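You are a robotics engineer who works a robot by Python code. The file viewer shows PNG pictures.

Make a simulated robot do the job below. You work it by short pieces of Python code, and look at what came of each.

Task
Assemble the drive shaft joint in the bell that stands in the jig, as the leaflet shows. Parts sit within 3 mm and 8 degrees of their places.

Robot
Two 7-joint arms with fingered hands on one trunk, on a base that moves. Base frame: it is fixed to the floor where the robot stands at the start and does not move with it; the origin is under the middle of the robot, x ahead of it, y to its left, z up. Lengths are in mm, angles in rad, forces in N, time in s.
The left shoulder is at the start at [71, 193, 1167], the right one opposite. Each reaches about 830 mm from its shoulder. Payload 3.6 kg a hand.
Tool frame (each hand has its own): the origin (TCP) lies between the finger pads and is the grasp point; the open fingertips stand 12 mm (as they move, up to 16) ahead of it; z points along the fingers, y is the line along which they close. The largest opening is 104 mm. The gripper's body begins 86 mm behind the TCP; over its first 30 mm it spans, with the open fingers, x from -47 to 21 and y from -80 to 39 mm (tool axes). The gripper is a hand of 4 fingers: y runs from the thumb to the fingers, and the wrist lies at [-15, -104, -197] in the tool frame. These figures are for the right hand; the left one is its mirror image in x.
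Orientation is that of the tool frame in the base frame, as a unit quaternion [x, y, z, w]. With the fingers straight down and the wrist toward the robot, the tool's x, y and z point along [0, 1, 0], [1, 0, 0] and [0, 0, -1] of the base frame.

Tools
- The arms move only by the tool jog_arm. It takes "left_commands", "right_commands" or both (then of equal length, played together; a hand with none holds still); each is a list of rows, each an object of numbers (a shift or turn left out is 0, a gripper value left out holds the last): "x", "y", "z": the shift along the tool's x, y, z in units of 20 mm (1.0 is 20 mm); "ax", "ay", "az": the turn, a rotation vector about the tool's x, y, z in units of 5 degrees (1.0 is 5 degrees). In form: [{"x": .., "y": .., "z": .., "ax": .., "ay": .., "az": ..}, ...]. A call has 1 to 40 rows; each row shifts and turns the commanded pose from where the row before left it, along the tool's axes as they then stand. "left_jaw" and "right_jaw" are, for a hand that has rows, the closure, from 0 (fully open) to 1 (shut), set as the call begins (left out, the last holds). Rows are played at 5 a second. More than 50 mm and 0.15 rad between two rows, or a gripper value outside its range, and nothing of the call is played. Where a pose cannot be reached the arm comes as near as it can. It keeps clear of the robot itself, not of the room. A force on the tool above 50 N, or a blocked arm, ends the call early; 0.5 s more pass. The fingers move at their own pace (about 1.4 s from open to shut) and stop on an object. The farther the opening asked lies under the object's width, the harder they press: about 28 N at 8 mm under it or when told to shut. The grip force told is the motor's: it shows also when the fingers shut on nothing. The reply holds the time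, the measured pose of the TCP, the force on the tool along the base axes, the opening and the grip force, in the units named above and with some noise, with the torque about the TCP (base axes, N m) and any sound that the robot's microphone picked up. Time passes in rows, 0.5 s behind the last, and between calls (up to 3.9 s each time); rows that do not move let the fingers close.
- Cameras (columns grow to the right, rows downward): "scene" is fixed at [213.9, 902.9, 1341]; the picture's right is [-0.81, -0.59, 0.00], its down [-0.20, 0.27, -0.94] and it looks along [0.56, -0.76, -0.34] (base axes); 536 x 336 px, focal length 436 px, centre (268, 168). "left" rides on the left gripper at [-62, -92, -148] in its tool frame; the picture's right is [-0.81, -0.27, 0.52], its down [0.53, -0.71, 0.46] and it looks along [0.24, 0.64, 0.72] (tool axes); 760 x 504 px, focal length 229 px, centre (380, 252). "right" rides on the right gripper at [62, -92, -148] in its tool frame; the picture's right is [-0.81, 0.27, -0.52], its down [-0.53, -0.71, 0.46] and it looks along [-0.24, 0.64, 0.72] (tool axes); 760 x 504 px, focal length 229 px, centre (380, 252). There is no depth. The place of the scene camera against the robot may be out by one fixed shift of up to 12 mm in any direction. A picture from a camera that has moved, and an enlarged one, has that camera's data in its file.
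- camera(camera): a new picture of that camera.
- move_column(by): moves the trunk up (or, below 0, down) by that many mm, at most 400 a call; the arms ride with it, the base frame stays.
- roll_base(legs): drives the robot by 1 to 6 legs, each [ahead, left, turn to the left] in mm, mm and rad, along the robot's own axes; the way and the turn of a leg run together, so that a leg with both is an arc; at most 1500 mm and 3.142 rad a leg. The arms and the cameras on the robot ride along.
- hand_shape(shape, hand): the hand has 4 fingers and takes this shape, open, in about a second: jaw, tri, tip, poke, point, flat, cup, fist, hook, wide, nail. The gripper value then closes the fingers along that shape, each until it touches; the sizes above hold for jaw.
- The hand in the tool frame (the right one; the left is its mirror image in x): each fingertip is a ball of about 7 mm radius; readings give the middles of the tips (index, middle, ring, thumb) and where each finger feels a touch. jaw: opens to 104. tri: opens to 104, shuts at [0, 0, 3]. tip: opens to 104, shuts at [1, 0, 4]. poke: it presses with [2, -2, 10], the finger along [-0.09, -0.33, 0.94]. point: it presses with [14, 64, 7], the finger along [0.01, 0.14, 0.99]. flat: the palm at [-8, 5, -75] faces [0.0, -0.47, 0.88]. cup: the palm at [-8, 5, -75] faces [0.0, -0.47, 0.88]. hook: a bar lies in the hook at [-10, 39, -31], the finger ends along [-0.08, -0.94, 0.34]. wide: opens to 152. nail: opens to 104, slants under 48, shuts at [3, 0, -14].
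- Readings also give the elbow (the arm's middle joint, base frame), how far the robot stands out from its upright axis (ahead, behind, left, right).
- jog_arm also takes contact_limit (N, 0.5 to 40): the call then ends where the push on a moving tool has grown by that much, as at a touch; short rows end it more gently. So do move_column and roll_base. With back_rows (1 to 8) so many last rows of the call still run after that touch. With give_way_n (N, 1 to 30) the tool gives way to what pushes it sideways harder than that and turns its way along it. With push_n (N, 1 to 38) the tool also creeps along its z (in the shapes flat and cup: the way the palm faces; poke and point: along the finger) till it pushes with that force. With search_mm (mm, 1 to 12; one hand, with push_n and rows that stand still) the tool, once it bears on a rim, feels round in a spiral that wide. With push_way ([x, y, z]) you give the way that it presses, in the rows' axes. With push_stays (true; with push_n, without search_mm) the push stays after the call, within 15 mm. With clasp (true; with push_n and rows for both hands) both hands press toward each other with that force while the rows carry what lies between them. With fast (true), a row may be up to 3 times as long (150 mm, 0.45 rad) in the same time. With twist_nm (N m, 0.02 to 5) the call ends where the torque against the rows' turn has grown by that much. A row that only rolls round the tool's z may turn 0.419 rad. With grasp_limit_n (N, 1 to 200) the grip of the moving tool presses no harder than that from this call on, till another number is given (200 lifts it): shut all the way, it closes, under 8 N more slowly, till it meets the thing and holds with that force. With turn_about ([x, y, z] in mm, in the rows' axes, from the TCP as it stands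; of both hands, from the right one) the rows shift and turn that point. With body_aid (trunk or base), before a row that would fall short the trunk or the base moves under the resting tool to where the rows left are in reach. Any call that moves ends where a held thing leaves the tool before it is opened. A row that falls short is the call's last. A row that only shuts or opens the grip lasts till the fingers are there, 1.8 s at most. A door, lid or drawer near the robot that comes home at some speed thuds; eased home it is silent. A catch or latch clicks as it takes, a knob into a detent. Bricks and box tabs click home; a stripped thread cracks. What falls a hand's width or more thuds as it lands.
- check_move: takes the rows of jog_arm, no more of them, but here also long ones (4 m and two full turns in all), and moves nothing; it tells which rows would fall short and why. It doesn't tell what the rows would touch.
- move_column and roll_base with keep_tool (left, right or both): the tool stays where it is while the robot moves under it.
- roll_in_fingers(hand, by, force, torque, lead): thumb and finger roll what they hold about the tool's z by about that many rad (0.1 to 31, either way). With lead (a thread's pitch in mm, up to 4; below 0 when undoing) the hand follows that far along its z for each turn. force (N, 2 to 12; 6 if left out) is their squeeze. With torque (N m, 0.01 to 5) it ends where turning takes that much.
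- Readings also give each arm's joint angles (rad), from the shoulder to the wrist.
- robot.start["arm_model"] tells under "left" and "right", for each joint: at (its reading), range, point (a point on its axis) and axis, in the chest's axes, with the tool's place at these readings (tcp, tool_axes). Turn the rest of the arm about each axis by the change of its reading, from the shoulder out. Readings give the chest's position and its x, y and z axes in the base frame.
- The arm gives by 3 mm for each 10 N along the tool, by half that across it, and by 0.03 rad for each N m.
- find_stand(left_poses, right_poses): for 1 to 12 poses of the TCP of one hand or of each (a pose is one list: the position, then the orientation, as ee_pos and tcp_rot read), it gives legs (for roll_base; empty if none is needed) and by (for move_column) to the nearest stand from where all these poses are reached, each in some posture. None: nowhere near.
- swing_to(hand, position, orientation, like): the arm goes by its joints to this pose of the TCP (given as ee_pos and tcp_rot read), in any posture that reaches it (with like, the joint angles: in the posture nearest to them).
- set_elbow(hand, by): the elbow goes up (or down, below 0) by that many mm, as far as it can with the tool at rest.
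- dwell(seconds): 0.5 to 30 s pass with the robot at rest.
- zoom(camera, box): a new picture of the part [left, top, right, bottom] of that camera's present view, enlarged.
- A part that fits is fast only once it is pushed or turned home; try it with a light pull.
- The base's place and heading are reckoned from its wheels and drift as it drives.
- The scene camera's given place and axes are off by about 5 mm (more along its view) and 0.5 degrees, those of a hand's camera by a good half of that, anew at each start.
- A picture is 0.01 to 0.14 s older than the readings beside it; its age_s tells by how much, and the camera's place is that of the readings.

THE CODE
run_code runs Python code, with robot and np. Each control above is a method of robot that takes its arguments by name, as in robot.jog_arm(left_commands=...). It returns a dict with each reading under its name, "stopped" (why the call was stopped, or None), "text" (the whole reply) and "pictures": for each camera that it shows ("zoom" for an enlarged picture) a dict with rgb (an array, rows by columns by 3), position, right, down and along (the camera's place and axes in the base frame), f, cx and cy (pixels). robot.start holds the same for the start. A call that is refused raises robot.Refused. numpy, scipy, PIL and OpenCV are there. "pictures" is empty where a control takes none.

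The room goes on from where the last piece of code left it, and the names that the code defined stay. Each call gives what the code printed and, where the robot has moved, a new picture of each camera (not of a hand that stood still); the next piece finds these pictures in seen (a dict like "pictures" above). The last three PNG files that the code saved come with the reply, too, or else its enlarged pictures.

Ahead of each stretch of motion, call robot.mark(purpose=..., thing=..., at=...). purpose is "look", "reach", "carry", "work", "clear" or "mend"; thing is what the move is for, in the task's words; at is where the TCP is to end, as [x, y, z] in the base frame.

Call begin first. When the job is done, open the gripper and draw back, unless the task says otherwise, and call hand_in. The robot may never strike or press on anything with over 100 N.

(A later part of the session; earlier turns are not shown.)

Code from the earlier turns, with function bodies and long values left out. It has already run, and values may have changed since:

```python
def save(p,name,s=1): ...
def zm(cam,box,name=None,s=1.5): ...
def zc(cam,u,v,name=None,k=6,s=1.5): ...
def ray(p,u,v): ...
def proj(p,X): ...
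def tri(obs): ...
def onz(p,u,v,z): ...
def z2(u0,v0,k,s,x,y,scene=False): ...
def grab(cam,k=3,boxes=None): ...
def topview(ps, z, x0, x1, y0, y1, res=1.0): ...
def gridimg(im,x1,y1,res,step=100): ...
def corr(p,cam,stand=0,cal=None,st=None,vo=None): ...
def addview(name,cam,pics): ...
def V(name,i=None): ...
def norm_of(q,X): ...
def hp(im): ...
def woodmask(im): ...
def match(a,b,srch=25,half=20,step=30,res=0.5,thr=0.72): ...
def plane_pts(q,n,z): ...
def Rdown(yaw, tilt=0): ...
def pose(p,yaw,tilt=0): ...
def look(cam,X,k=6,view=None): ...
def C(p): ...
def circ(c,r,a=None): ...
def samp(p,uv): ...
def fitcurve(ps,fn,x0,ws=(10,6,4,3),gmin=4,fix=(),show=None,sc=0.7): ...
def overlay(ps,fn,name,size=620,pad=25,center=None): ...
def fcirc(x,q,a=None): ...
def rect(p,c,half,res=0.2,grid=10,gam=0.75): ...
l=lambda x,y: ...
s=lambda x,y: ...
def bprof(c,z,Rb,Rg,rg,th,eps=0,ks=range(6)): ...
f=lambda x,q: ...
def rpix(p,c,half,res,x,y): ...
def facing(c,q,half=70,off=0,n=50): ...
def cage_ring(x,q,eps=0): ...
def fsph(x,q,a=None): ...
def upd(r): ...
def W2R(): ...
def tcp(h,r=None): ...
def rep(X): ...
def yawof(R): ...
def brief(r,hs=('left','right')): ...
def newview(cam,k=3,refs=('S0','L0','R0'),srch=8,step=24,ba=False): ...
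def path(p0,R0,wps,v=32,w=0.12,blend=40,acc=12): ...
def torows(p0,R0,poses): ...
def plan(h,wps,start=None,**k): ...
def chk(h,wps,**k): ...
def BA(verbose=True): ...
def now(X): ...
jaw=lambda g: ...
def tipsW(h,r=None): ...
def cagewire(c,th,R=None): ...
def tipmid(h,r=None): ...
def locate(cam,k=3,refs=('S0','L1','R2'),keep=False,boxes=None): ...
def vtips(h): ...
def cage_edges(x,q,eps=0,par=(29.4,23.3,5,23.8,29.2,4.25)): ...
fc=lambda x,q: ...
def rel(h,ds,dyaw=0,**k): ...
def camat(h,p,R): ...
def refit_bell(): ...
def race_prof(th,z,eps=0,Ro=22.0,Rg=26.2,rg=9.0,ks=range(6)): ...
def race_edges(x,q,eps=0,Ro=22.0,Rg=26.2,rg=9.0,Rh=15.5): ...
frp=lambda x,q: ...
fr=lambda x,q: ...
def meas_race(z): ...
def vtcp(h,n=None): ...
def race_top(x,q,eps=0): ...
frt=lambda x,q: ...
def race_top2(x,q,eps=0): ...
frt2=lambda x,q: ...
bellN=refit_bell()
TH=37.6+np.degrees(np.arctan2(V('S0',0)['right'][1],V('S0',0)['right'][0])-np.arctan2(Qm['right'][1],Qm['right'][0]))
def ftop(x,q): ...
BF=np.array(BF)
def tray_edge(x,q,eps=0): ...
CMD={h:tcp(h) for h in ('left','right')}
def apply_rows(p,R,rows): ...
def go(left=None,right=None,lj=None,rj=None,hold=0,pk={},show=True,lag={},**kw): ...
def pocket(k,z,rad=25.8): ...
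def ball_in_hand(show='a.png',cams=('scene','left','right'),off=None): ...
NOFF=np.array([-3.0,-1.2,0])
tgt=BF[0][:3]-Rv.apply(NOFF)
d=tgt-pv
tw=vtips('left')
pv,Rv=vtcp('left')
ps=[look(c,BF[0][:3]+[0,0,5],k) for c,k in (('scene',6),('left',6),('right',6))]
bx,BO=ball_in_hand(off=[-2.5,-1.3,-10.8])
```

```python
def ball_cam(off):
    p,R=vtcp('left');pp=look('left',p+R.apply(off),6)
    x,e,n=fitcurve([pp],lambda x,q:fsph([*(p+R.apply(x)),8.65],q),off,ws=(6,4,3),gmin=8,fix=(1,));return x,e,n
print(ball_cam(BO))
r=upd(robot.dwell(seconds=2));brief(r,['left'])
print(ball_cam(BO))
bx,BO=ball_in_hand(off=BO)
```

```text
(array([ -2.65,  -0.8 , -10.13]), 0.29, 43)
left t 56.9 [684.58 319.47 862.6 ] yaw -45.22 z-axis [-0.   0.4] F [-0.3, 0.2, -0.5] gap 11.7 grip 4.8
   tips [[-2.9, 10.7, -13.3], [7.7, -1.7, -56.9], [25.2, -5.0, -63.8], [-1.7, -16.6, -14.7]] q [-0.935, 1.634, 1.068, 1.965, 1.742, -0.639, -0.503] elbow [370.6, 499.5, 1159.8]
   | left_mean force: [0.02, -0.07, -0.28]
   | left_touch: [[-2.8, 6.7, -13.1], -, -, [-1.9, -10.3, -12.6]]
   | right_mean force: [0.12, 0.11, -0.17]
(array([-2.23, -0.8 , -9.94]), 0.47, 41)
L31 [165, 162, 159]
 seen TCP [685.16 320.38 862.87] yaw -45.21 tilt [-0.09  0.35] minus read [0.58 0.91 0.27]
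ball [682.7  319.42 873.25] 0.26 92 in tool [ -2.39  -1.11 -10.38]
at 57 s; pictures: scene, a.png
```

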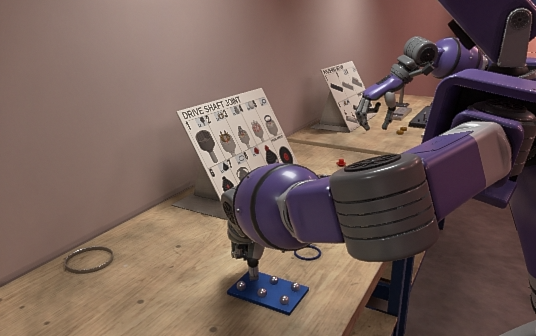

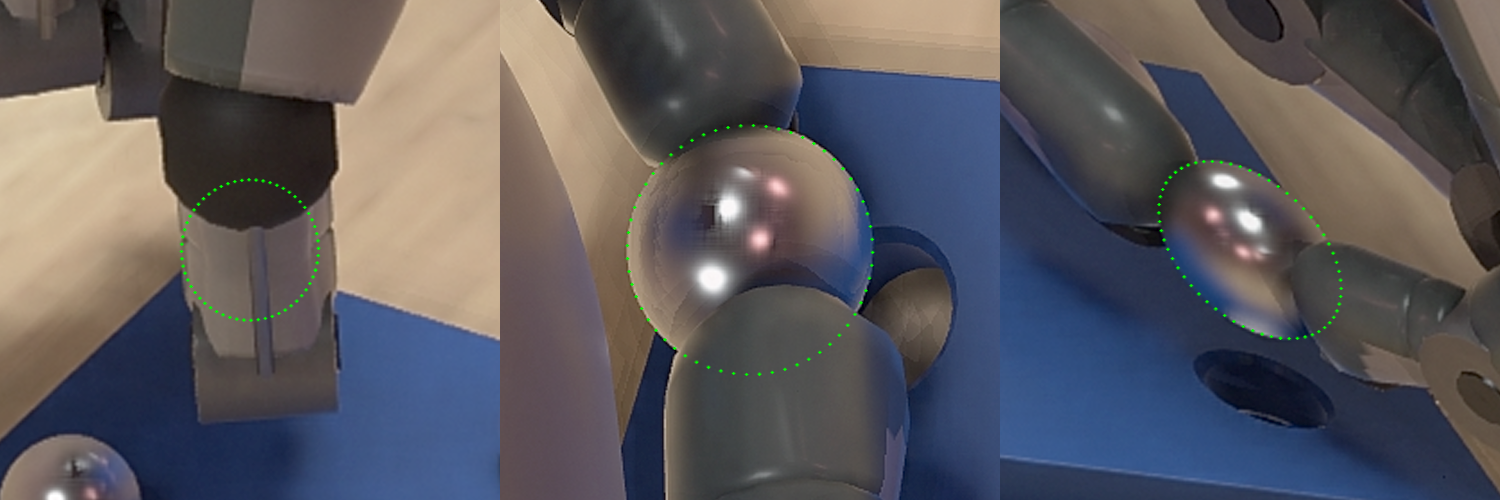

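```python
def carry_wp(k,yw,zh=15):
    R1=Rdown(yw);p,R=CMD['left'];o=R1.apply(BO)
    P=pocket(k,bellN[2])-o;u=p[:2]-P[:2];u/=np.linalg.norm(u);ym=yw+0.25*(yawof(R)-yw)
    return [(np.r_[p[:2],p[2]+55],R),(np.r_[P[:2]+u*95,P[2]+45],Rdown(ym)),(P+[0,0,45],R1),(P+[0,0,zh],R1)]
wp=carry_wp(0,TH-90)
robot.mark(purpose='carry',thing='ball 1',at=rep(wp[-1][0]-[0,0,8]))
r=go(left=wp,pk=dict(v=22,acc=5,blend=35),hold=1)
locate('right');bx,BO=ball_in_hand(off=BO);print('to pocket',pocket(0,bellN[2]+6.5)-bx)
```

```text
left read-cmd [ 1.07 -1.21 -0.96]
rows 22
left t 61.4 [705.4   63.71 977.3 ] yaw -52.43 z-axis [ 0.1 -0.1] F [-0.9, 0.7, -0.5] gap 11.7 grip 5.0
   tips [[-2.9, 10.7, -13.3], [7.7, -1.7, -56.9], [25.2, -5.0, -63.8], [-1.7, -16.6, -14.7]] q [-0.71, 2.272, 1.171, 2.169, 1.414, -0.745, 0.475] elbow [535.4, 412.2, 1233.8]
   | left_touch: [[-3.0, 6.2, -12.6], -, -, [-1.1, -10.7, -13.8]]
   | left joints allow a turn about the tool's z of: [1.396, -1.047]
R32 [306, 217, 281]
 seen TCP [ 674.31 -225.55 1051.61] yaw 34.95 tilt [ 0.19 -0.03] minus read [-1.97 -1.3  -0.79]
L33 [315, 269, 279]
 seen TCP [704.95  64.7  977.15] yaw -52.53 tilt [0.11 0.03] minus read [-0.44  1.   -0.15]
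ball [702.47  64.15 987.45] 0.23 96 in tool [ -2.29  -1.06 -10.31]
to pocket [-0.72  0.2  -7.32]
at 61 s; pictures: scene, left, a.png
```

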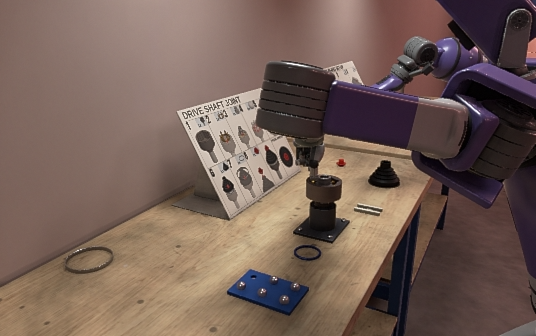

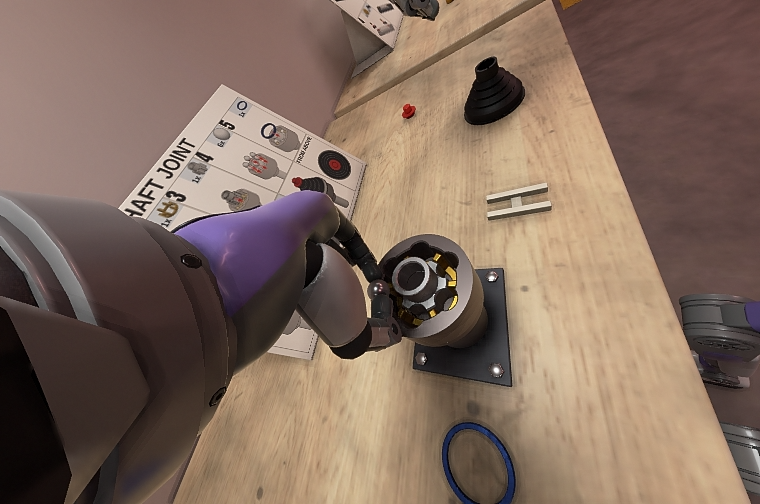

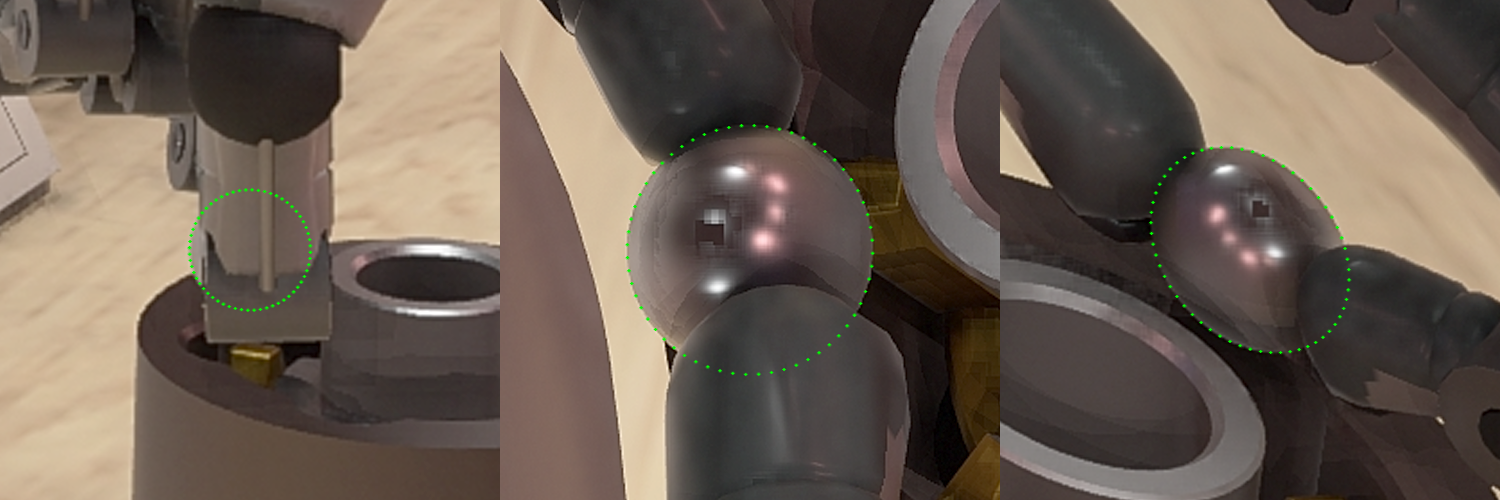

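```python
def release_ball(k,bx):
    d=pocket(k,bellN[2]+6.8)-bx
    r=go(left=rel('left',[d],v=4,acc=3),show=False);print('F',r['left_ft_force'],r['stopped'],r['left_finger_gap'])
    locate('left');p,R=vtcp('left');e=p+R.apply(BO)-pocket(k,bellN[2]+6.8);print('error at release',e)
    if np.hypot(*e[:2])>1.3: print('not released');return False
    robot.mark(purpose='clear',thing='ball',at=rep(p))
    r=go(left=[{'x':0}],lj=jaw(28))
    return True
def see_bell(ks,name='a.png'):
    ps=[look(c,bellN+[0,0,-8],k) for c,k in (('left',4.5),('right',5))]
    overlay(ps,lambda q:[circ(bellN,42)]+[fsph([*pocket(k,bellN[2]-30+5+8.65,26),8.65],q)[0][::3] for k in ks],name,800,5)
release_ball(0,bx);see_bell([0])
```

```text
F [-0.3, 0.2, 1.0] None 11.7
L34 [302, 257, 261]
 seen TCP [704.48  65.29 969.32] yaw -52.53 tilt [0.12 0.04] minus read [0.48 0.19 0.42]
error at release [ 0.24  0.39 -0.81]
left read-cmd [-0.    0.31 -1.37]
rows 1
left t 63.8 [703.9  65.2 969.1] yaw -52.43 z-axis [ 0.1 -0.1] F [0.2, -1.2, -0.2] gap 28.9 grip 0.1
   tips [[-2.3, 21.8, -14.3], [7.8, -4.3, -47.3], [25.3, -7.3, -55.7], [-2.1, -22.7, -15.3]] q [-0.724, 2.272, 1.159, 2.171, 1.386, -0.733, 0.487] elbow [536.2, 412.0, 1234.3]
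   | left_mean force: [0.09, -0.19, 0.07]
   | right_mean force: [0.07, -0.17, 0.16]
   | left joints allow a turn about the tool's z of: [1.396, -1.047]
at 64 s; pictures: scene, left, a.png
```

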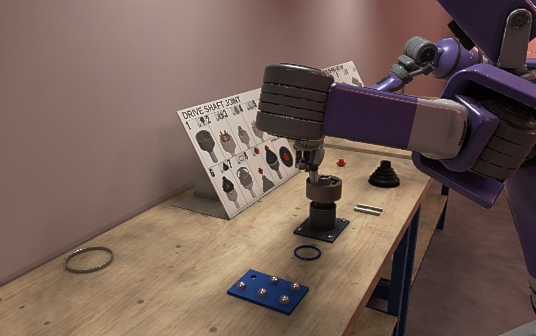

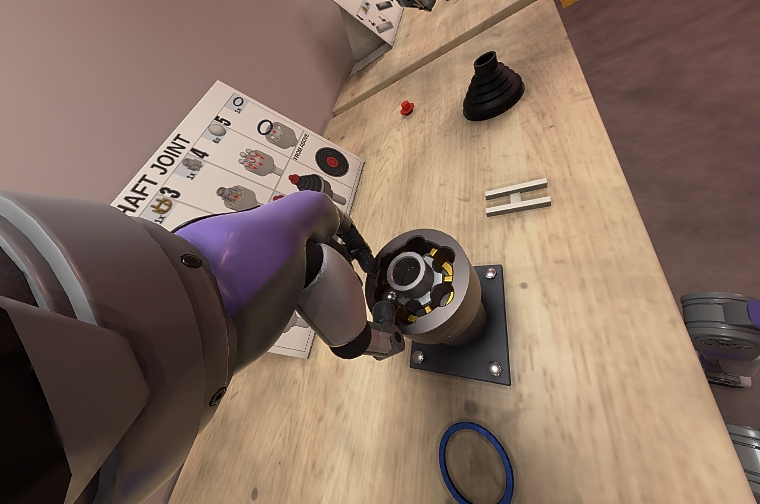

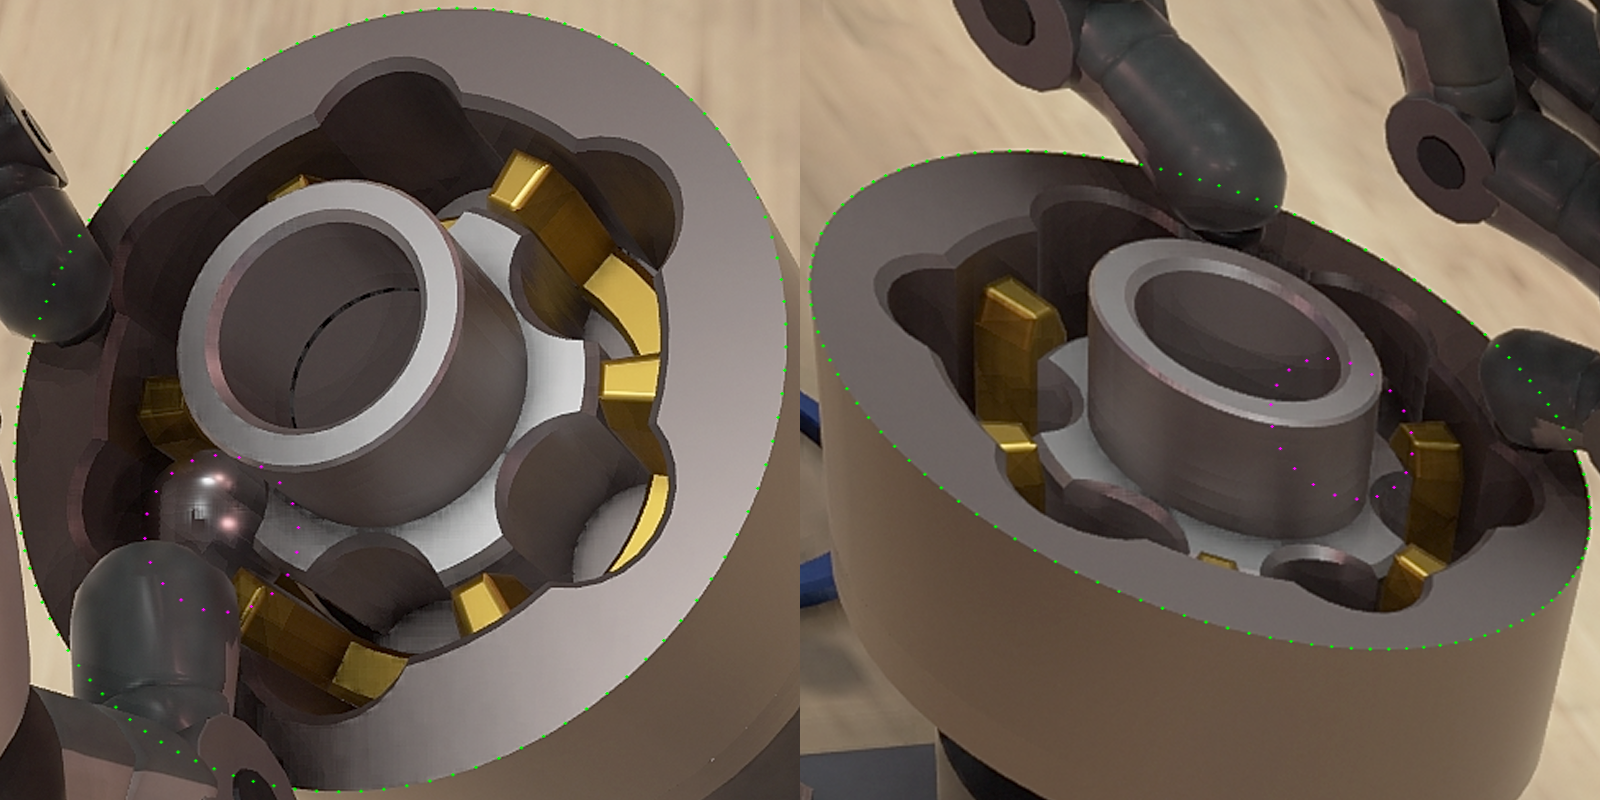

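```python
NOFF=np.array([-2.6,-1.2,0]);YP=-42
def fetch_ball(i,n,yp=YP):
    R1=Rdown(yp);T=BF[i][:3]-R1.apply(NOFF);T[2]=855.5
    p,R=CMD['left'];u=T[:2]-p[:2];u/=np.linalg.norm(u);y0=yawof(R)
    wp=[(p+[0,0,38],R),(np.r_[p[:2]+u*100,p[2]+30],Rdown(y0+.3*(yp-y0))),(T+[0,0,62],R1),(T,R1)]
    robot.mark(purpose='reach',thing='ball %d'%n,at=rep(T-[0,0,4]))
    r=go(left=wp,pk=dict(v=30,acc=8,blend=28),show=False)
    if r['stopped']: print(r['text']);return False
    locate('left');pv,Rv=vtcp('left');d=BF[i][:3]-Rv.apply(NOFF)-pv;d[2]=0;print('correct',d,'z',pv[2])
    if np.linalg.norm(d)>4.5 or abs(pv[2]-855.5)>3.5: return False
    r=go(left=rel('left',[d+[0,0,-1.5],d+[0,0,849.3-pv[2]]],v=2.5,acc=2.5,blend=.5),contact_limit=2.5,show=False);print(r['stopped'],r['left_ft_force'])
    locate('left');pv,Rv=vtcp('left');o=Rv.inv().apply(BF[i][:3]-pv);print('ball in tool',o)
    rows=[{'x':0}]*3
    if abs(o[0]-NOFF[0])>0.7: rows=[{'x':float(o[0]-NOFF[0])/20}]+rows[:2];print('x fix',o[0]-NOFF[0])
    r=go(left=rows,lj=1,grasp_limit_n=5,push_n=3)
    locate('left');pv,Rv=vtcp('left');o=Rv.inv().apply(BF[i][:3]-pv);print('ball in tool',o)
    ps=[look(c,BF[i][:3]+[0,0,3],6) for c in ('left','right')]
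    overlay(ps,lambda q:[fsph(BF[i],q)[0]],'a.png',600,110)
    return True
fetch_ball(1,2)
```

```text
L35 [178, 165, 133]
 seen TCP [640.4  314.64 856.2 ] yaw -42.25 tilt [-0.47  0.31] minus read [ 0.7   0.97 -0.3 ]
correct [-0.31 -0.48  0.  ] z 856.1966372759426
stopped in row 4 (left hand): the force on the tool changed by as much as was asked; the commanded pose now lies on the row's line, as far along as the tool got [-0.7, -0.8, 1.5]
L36 [172, 162, 129]
 seen TCP [640.5  314.37 851.13] yaw -42.23 tilt [-0.43  0.28] minus read [ 2.01  1.3  -0.17]
ball in tool [ -3.05  -1.46 -10.69]
left read-cmd [-0.8  0.7  0.9]
rows 3
left t 71.3 [637.69 313.77 852.2 ] yaw -42.24 z-axis [-0.2  0.3] F [-0.7, 0.1, 2.8] gap 13.3 grip 5.1
   tips [[-3.2, 10.0, -13.3], [8.0, -3.3, -57.3], [25.1, -6.0, -64.2], [-1.7, -17.0, -14.3]] q [-0.728, 1.489, 0.819, 2.122, 1.545, -0.63, -0.349] elbow [325.8, 503.9, 1144.8]
   | left_mean force: [-0.91, 0.0, 3.23]
   | left_touch: [[-4.2, 8.3, -12.2], -, -, [-1.7, -12.3, -14.1]]
   | right_mean force: [0.2, 0.03, 0.06]
   | left joints allow a turn about the tool's z of: [3.142, -2.618]
L37 [167, 158, 129]
 seen TCP [639.67 314.26 850.61] yaw -42.23 tilt [-0.38  0.23] minus read [ 1.98  0.49 -1.59]
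ball in tool [ -2.41  -0.91 -11.21]
at 71 s; pictures: scene, left, a.png
```

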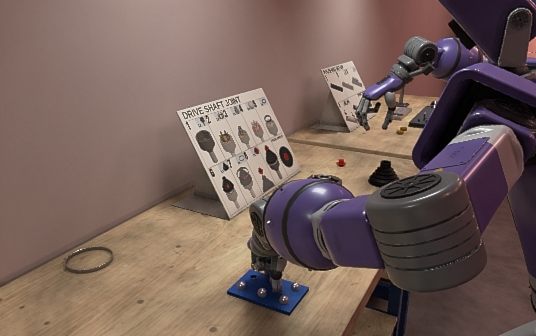

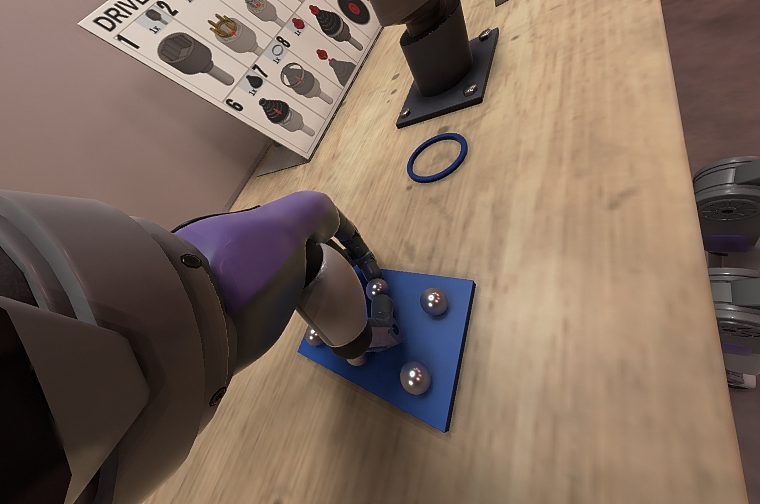

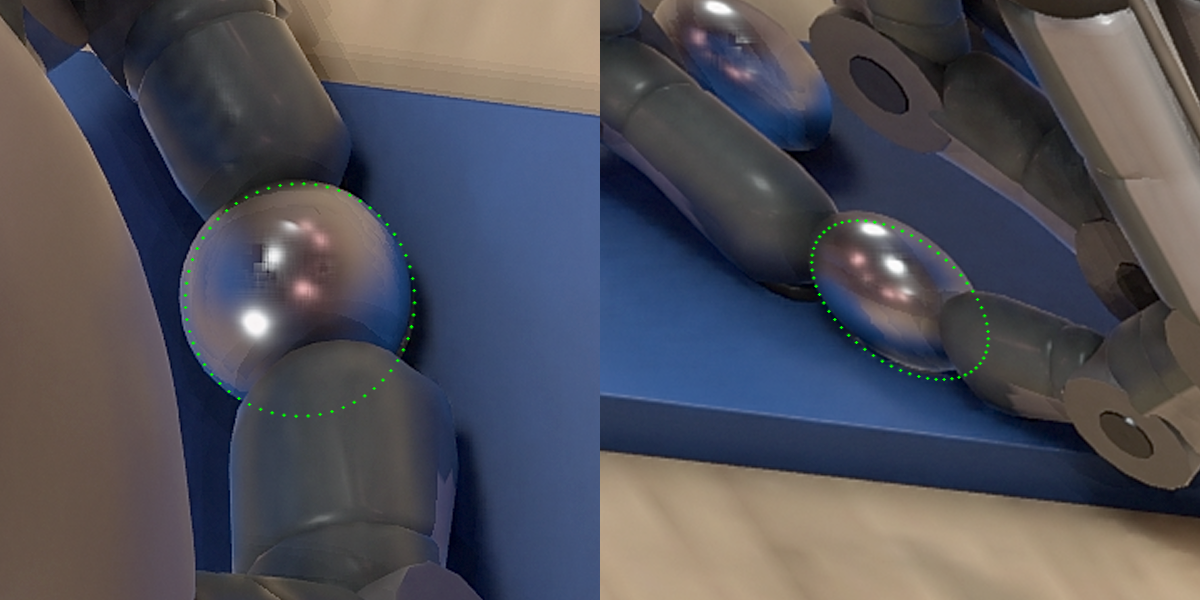

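```python
BO0=np.array([-2.3,-1.1,-10.5])
def place_ball(k,yw,n,done):
    global BO
    BO=BO0.copy();wp=carry_wp(k,yw);pk=dict(v=24,acc=5,blend=35)
    t=robot.check_move(left_commands=plan('left',wp,start=CMD['left'],**pk))['text']
    if not t.startswith('every row'): print(t);return False
    robot.mark(purpose='carry',thing='ball %d'%n,at=rep(wp[-1][0]-[0,0,8]))
    r=go(left=wp,pk=pk,hold=1)
    if r['stopped'] or r['left_finger_gap']<7: return False
    locate('right');bx,BO=ball_in_hand('b.png',off=BO);d=pocket(k,bellN[2]+6.8)-bx;print('to pocket',d)
    if np.linalg.norm(BO-BO0)>2 or np.hypot(*d[:2])>4: return False
    ok=release_ball(k,bx);see_bell(done+[k]);return ok
place_ball(3,TH-90,2,[0])
```

```text
left read-cmd [ 0.76  0.53 -1.93]
rows 22
left t 76.0 [663.96  34.12 976.2 ] yaw -52.54 z-axis [ 0.3 -0.3] F [-0.7, -0.4, 0.1] gap 12.5 grip 4.5
   tips [[-2.8, 10.9, -14.0], [8.0, -3.3, -57.3], [26.0, -5.7, -64.3], [-1.7, -17.0, -14.3]] q [-0.67, 2.344, 1.129, 2.302, 1.239, -0.745, 0.761] elbow [549.8, 393.9, 1252.4]
   | left_touch: [[-3.0, 6.3, -13.9], -, -, [-2.5, -11.0, -14.3]]
   | left joints allow a turn about the tool's z of: [1.396, -0.873]
R38 [316, 240, 317]
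 seen TCP [ 674.27 -225.58 1051.68] yaw 34.94 tilt [ 0.19 -0.02] minus read [-2.02 -1.33 -0.82]
L39 [296, 236, 254]
 seen TCP [665.83  34.61 976.29] yaw -52.52 tilt [ 0.34 -0.24] minus read [1.87 0.48 0.09]
ball [663.35  34.06 988.27] 0.27 121 in tool [ -2.27  -0.99 -11.99]
to pocket [-2.64 -0.98 -7.84]
F [0.2, -0.1, 0.6] None 12.5
L40 [287, 225, 240]
 seen TCP [663.4   33.86 968.12] yaw -52.53 tilt [ 0.32 -0.23] minus read [ 0.44  0.94 -1.08]
error at release [ 0.22  0.24 -0.33]
left read-cmd [ 1.68  0.21 -0.26]
rows 1
left t 78.7 [662.96  33.02 969.4 ] yaw -52.54 z-axis [ 0.2 -0.2] F [-0.2, -0.9, 0.1] gap 28.0 grip 0.0
   tips [[-1.6, 20.5, -13.8], [8.7, -4.2, -47.8], [24.2, -7.9, -55.9], [-2.5, -21.5, -15.3]] q [-0.689, 2.347, 1.121, 2.311, 1.197, -0.742, 0.789] elbow [545.6, 391.6, 1248.8]
   | left_mean force: [0.12, 0.09, 0.02]
   | right_mean force: [0.04, -0.14, -0.2]
   | left joints allow a turn about the tool's z of: [1.396, -0.873]
at 79 s; pictures: scene, left, b.png, a.png
```

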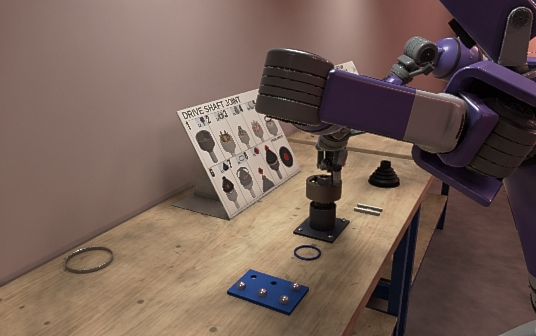

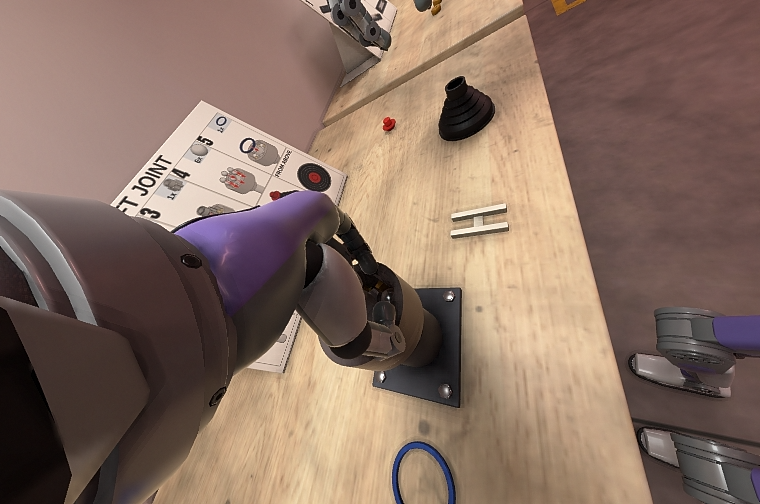

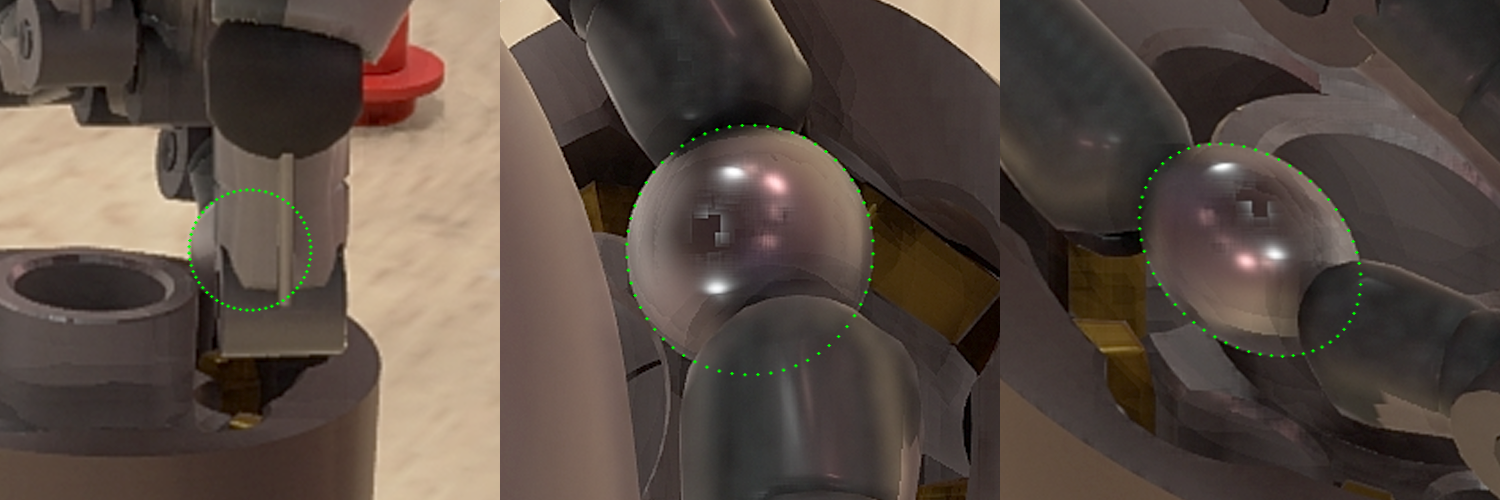

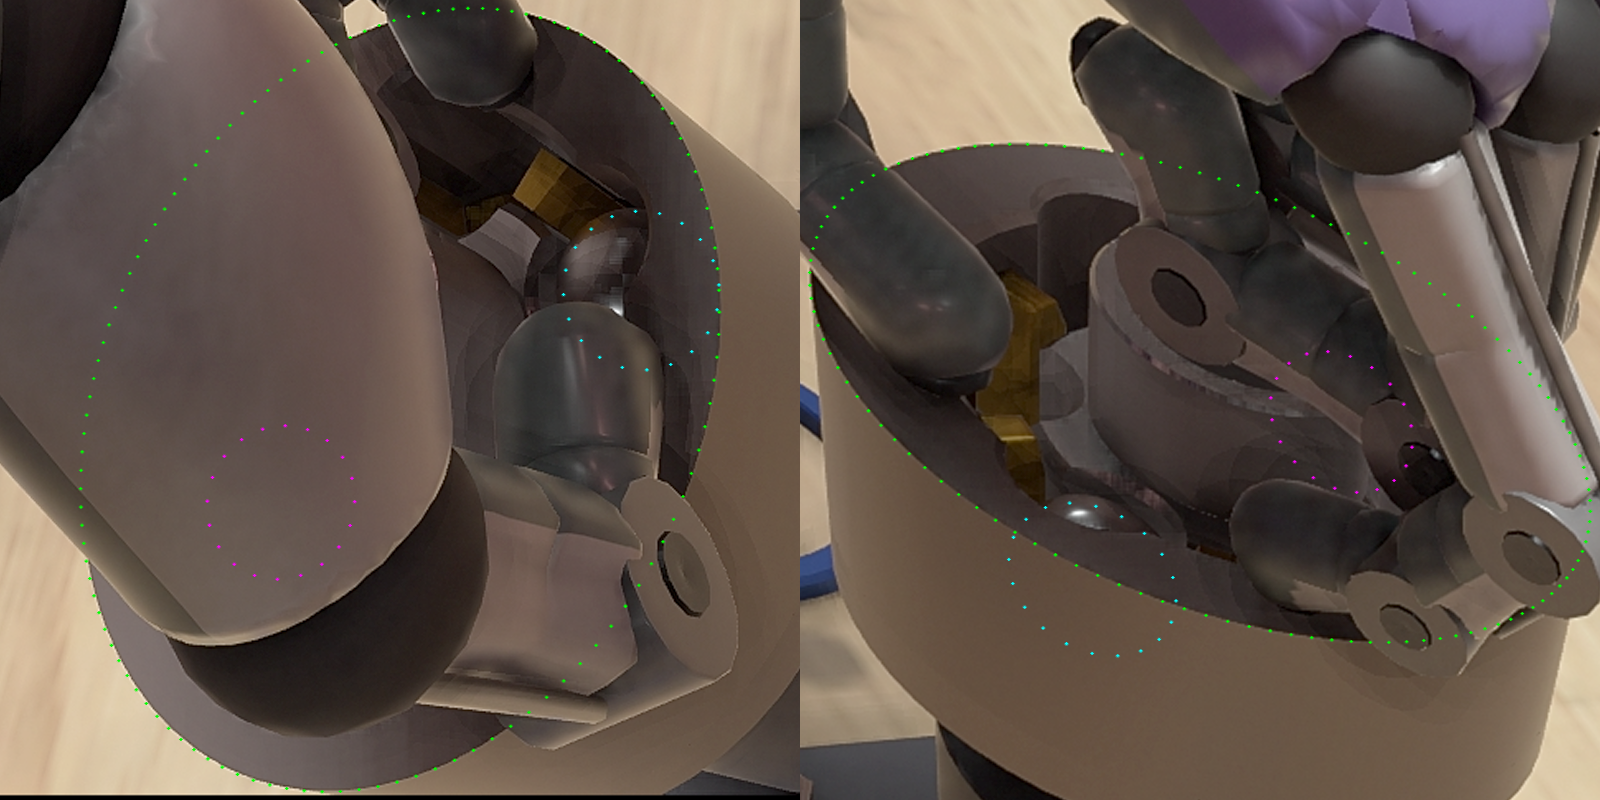

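```python
def release_ball(k,bx):
    d=pocket(k,bellN[2]+6.8)-bx;d[2]=max(d[2],bellN[2]-3.8-vtcp('left')[0][2])
    r=go(left=rel('left',[d],v=4,acc=3),show=False);print('F',r['left_ft_force'],r['stopped'],r['left_finger_gap'])
    locate('left');p,R=vtcp('left');e=p+R.apply(BO)-pocket(k,bellN[2]+6.8);print('error at release',e)
    if np.hypot(*e[:2])>1.3: print('not released');return False
    robot.mark(purpose='clear',thing='ball',at=rep(p))
    r=go(left=[{'x':0}],lj=jaw(28))
    return True
BO0=np.array([-2.3,-1.1,-11.0])
fetch_ball(2,3)
```

```text
L41 [137, 121, 104]
 seen TCP [597.   309.95 853.79] yaw -42.19 tilt [0.03 0.18] minus read [-0.3   0.46  0.59]
correct [-1.56 -1.47  0.  ] z 853.7906402411887
stopped in row 3 (left hand): the force on the tool changed by as much as was asked; the commanded pose now lies on the row's line, as far along as the tool got [-0.7, 0.7, 1.4]
L42 [158, 147, 118]
 seen TCP [594.6  307.98 851.01] yaw -42.15 tilt [0.   0.12] minus read [1.09 0.9  0.31]
ball in tool [ -1.65  -0.93 -10.83]
x fix 0.9515802991457849
left read-cmd [ 1.36 -0.8   1.2 ]
rows 3
left t 85.0 [595.5  306.99 851.9 ] yaw -42.09 z-axis [0.1 0.2] F [0.3, -1.1, 2.3] gap 16.2 grip 5.0
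   tips [[-4.4, 10.1, -14.1], [9.4, -4.1, -47.9], [25.1, -6.7, -56.7], [-1.7, -20.4, -15.2]] q [-0.651, 1.29, 0.77, 2.264, 1.438, -0.731, -0.349] elbow [272.3, 495.9, 1121.6]
   | left_mean force: [0.28, -0.1, 1.58]
   | left_touch: [[-5.2, 10.2, -10.3], -, -, -]
   | right_mean force: [-0.21, -0.01, -0.03]
   | left joints allow a turn about the tool's z of: [3.491, -0.698]
L43 [163, 151, 123]
 seen TCP [595.51 308.38 850.64] yaw -42.16 tilt [-0.    0.15] minus read [ 0.    1.4  -1.26]
ball in tool [ -2.56  -1.34 -11.2 ]
at 85 s; pictures: scene, left, a.png
```

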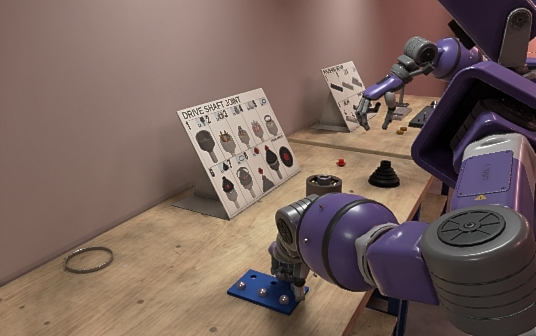

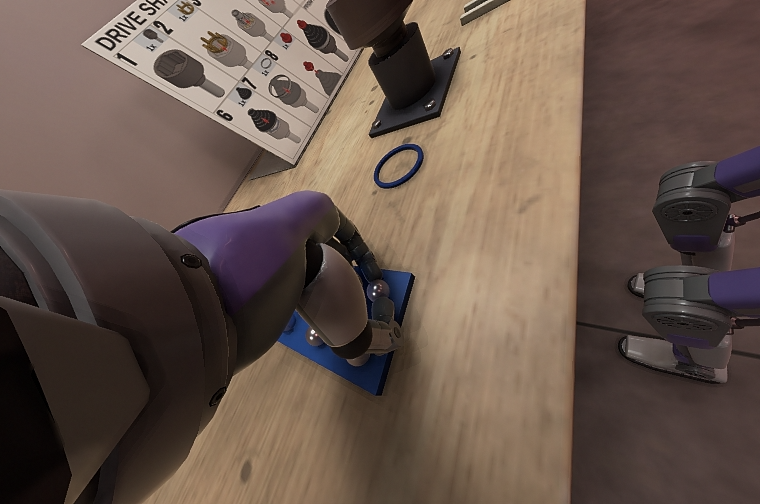

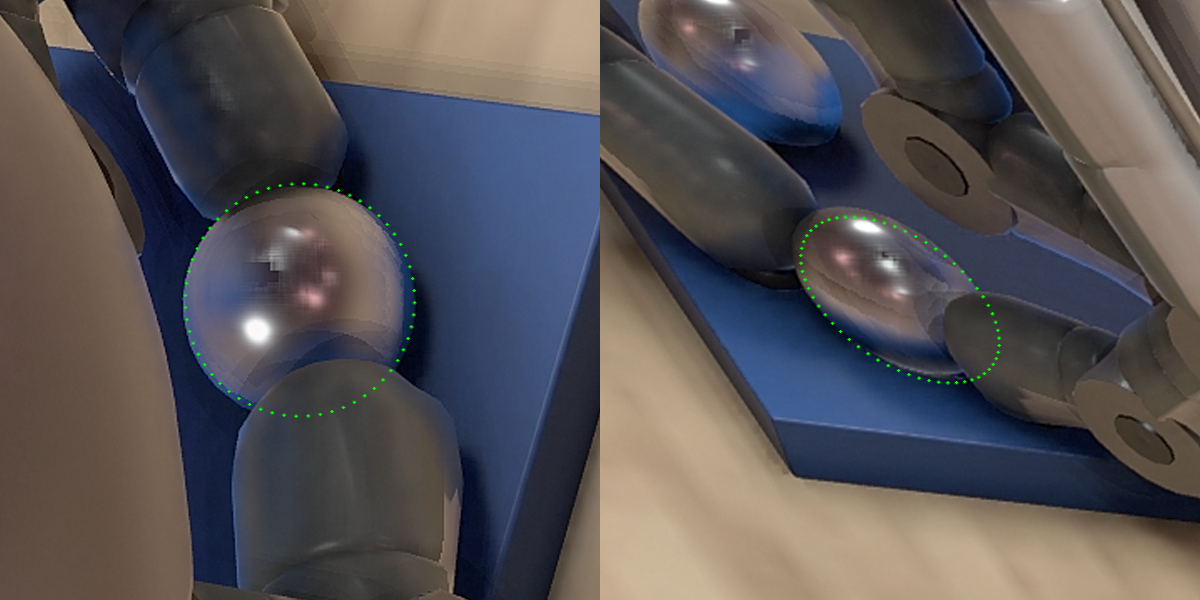

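```python
r=go(left=[{'x':0}]*3,lj=1,grasp_limit_n=5,push_n=3)
locate('left');pv,Rv=vtcp('left');o=Rv.inv().apply(BF[2][:3]-pv);print('ball in tool',o)
ps=[look(c,BF[2][:3]+[0,0,3],6) for c in ('left','right')]
overlay(ps,lambda q:[fsph(BF[2],q)[0]],'a.png',600,110)
```

```text
left read-cmd [-1.   0.1  0.9]
rows 3
left t 85.9 [594.5  307.08 852.8 ] yaw -42.24 z-axis [0.1 0.2] F [-0.7, -0.7, 2.3] gap 11.6 grip 5.0
   tips [[-2.6, 11.2, -13.9], [9.6, -3.9, -54.9], [24.9, -6.6, -61.5], [-3.1, -16.4, -14.5]] q [-0.653, 1.288, 0.771, 2.264, 1.44, -0.733, -0.353] elbow [272.3, 495.9, 1121.6]
   | left_mean force: [-0.53, -0.47, 2.31]
   | left_touch: [[-3.5, 7.7, -12.2], -, -, [-2.0, -11.3, -13.6]]
   | right_mean force: [0.4, 0.07, -0.48]
   | left joints allow a turn about the tool's z of: [3.491, -0.698]
L44 [163, 151, 122]
 seen TCP [595.18 308.54 851.12] yaw -42.18 tilt [0.04 0.12] minus read [ 0.68  1.46 -1.68]
ball in tool [ -2.45  -0.98 -10.73]
at 86 s; pictures: scene, left, a.png
```

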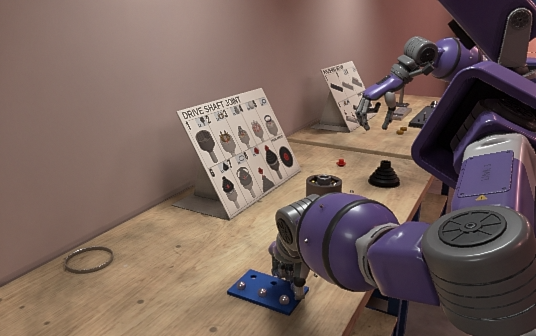

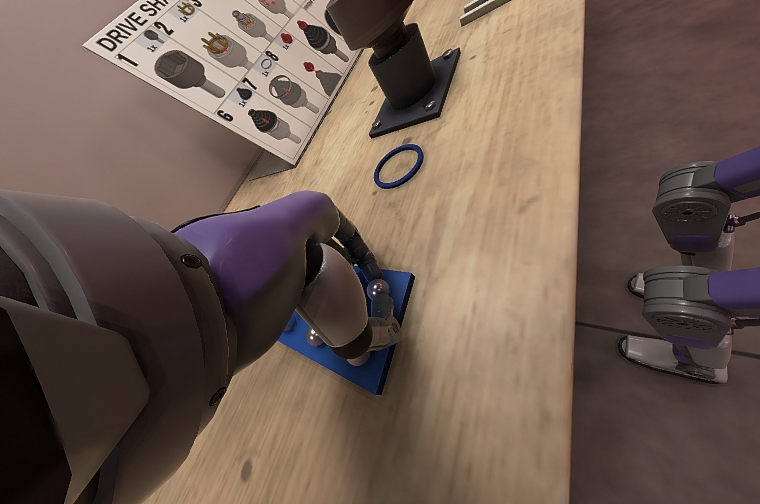

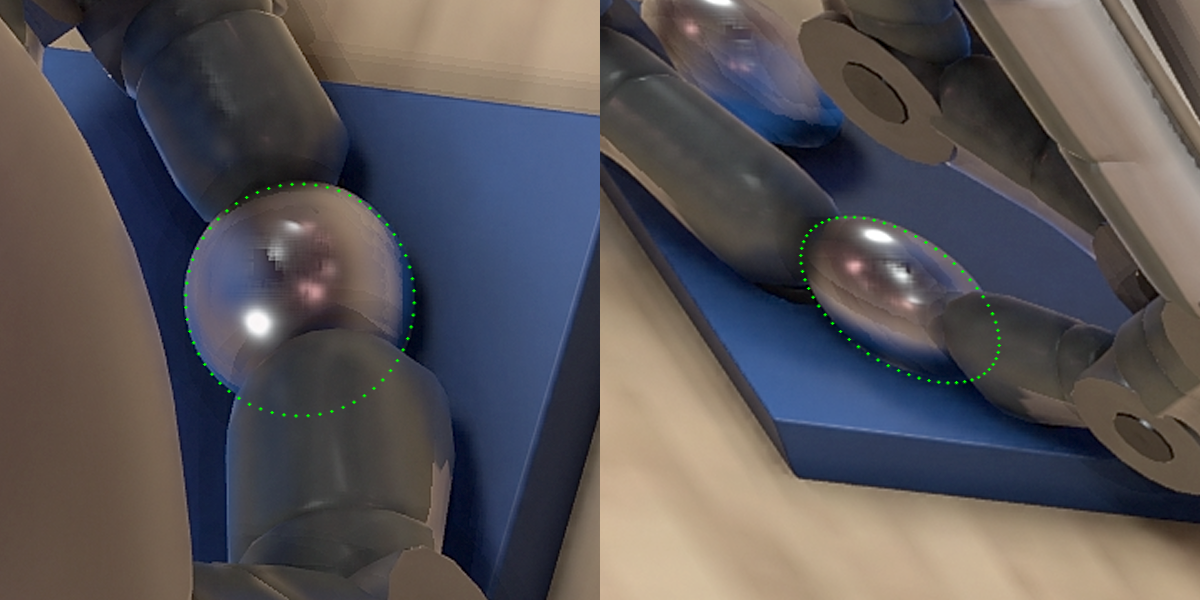

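```python
place_ball(2,TH-150,3,[0,3])
```

```text
left read-cmd [ 1.08  0.95 -2.73]
rows 21
left t 90.3 [660.21  57.72 974.9 ] yaw -112.26 z-axis [-0.2 -0.3] F [-1.1, 0.3, 0.1] gap 11.3 grip 4.9
   tips [[-2.3, 11.1, -13.5], [8.8, -2.7, -57.7], [25.1, -6.1, -63.8], [-2.3, -16.0, -15.2]] q [-0.744, 2.396, 1.152, 1.902, 2.353, -0.96, -1.136] elbow [560.4, 382.5, 1237.9]
   | left_touch: [[-2.8, 6.4, -12.8], -, -, [-2.5, -10.6, -14.4]]
   | left joints allow a turn about the tool's z of: [0.524, -0.698]
R45 [319, 254, 324]
 seen TCP [ 674.13 -225.53 1051.64] yaw 34.94 tilt [ 0.2  -0.03] minus read [-1.95 -1.38 -0.86]
L46 [110, 93, 106]
 seen TCP [663.49  58.64 975.04] yaw -112.20 tilt [-0.2  -0.16] minus read [3.28 0.93 0.14]
ball [661.27  60.62 985.76] 0.49 101 in tool [ -2.82  -0.95 -10.72]
to pocket [-3.84 -1.95 -5.33]
at 91 s; pictures: scene, left, b.png
```

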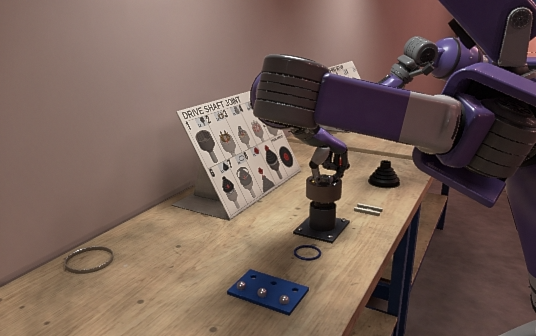

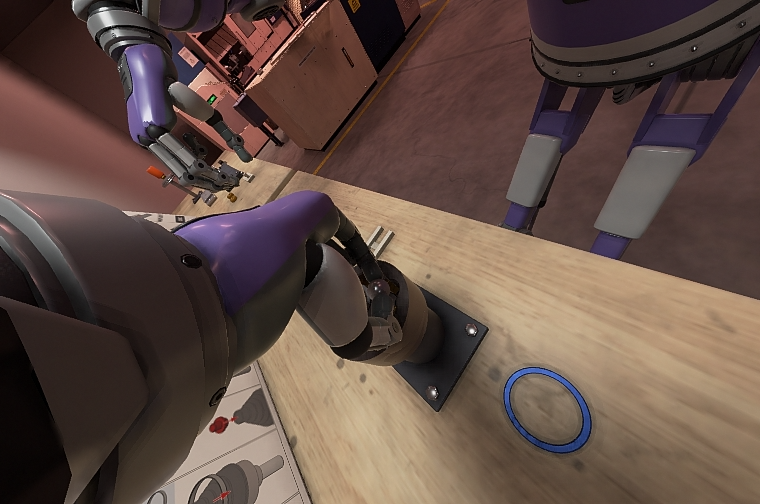

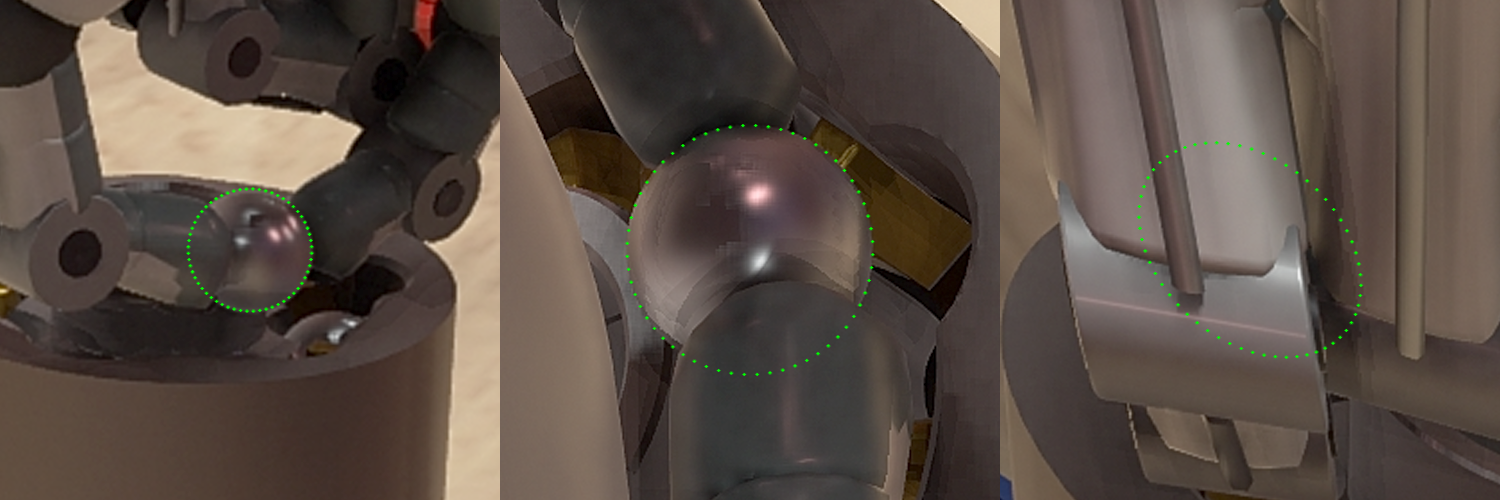

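```python
def release_ball(k,bx):
    d=pocket(k,bellN[2]+6.8)-bx;d[2]=max(d[2],bellN[2]-3.8-vtcp('left')[0][2])
    r=go(left=rel('left',[d*[1,1,.25],d],v=4,acc=3,blend=1.5),show=False);print('F',r['left_ft_force'],r['stopped'],r['left_finger_gap'])
    locate('left');p,R=vtcp('left');e=p+R.apply(BO)-pocket(k,bellN[2]+6.8);print('error at release',e)
    if np.hypot(*e[:2])>1.3: print('not released');return False
    robot.mark(purpose='clear',thing='ball',at=rep(p))
    r=go(left=[{'x':0}],lj=jaw(28))
    return True
bx,BO=ball_in_hand('b.png',cams=('scene','left'),off=BO)
release_ball(2,bx);see_bell([0,3,2])
```

```text
L47 [110, 93, 106]
 seen TCP [663.49  58.61 975.03] yaw -112.20 tilt [-0.2  -0.16] minus read [3.28 0.89 0.13]
ball [661.33  60.27 985.39] 0.27 82 in tool [ -2.65  -0.68 -10.36]
F [0.0, 0.2, -0.5] None 11.3
L48 [97, 82, 93]
 seen TCP [659.89  57.26 969.77] yaw -112.21 tilt [-0.24 -0.12] minus read [ 2.07  0.95 -0.33]
error at release [ 0.31  0.24 -0.3 ]
left read-cmd [ 1.84  0.75 -1.11]
rows 1
left t 93.4 [657.91  56.41 970.4 ] yaw -112.26 z-axis [-0.2 -0.3] F [-0.3, -0.1, -1.0] gap 28.6 grip 0.1
   tips [[-2.2, 21.2, -13.8], [9.0, -4.5, -48.6], [25.3, -7.0, -56.2], [-2.4, -21.7, -14.6]] q [-0.749, 2.395, 1.145, 1.918, 2.34, -0.942, -1.129] elbow [560.9, 379.8, 1236.0]
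   | left_mean force: [-0.05, 0.14, 0.16]
   | right_mean force: [0.15, -0.1, 0.01]
   | left joints allow a turn about the tool's z of: [0.524, -0.698]
at 93 s; pictures: scene, left, b.png, a.png
```

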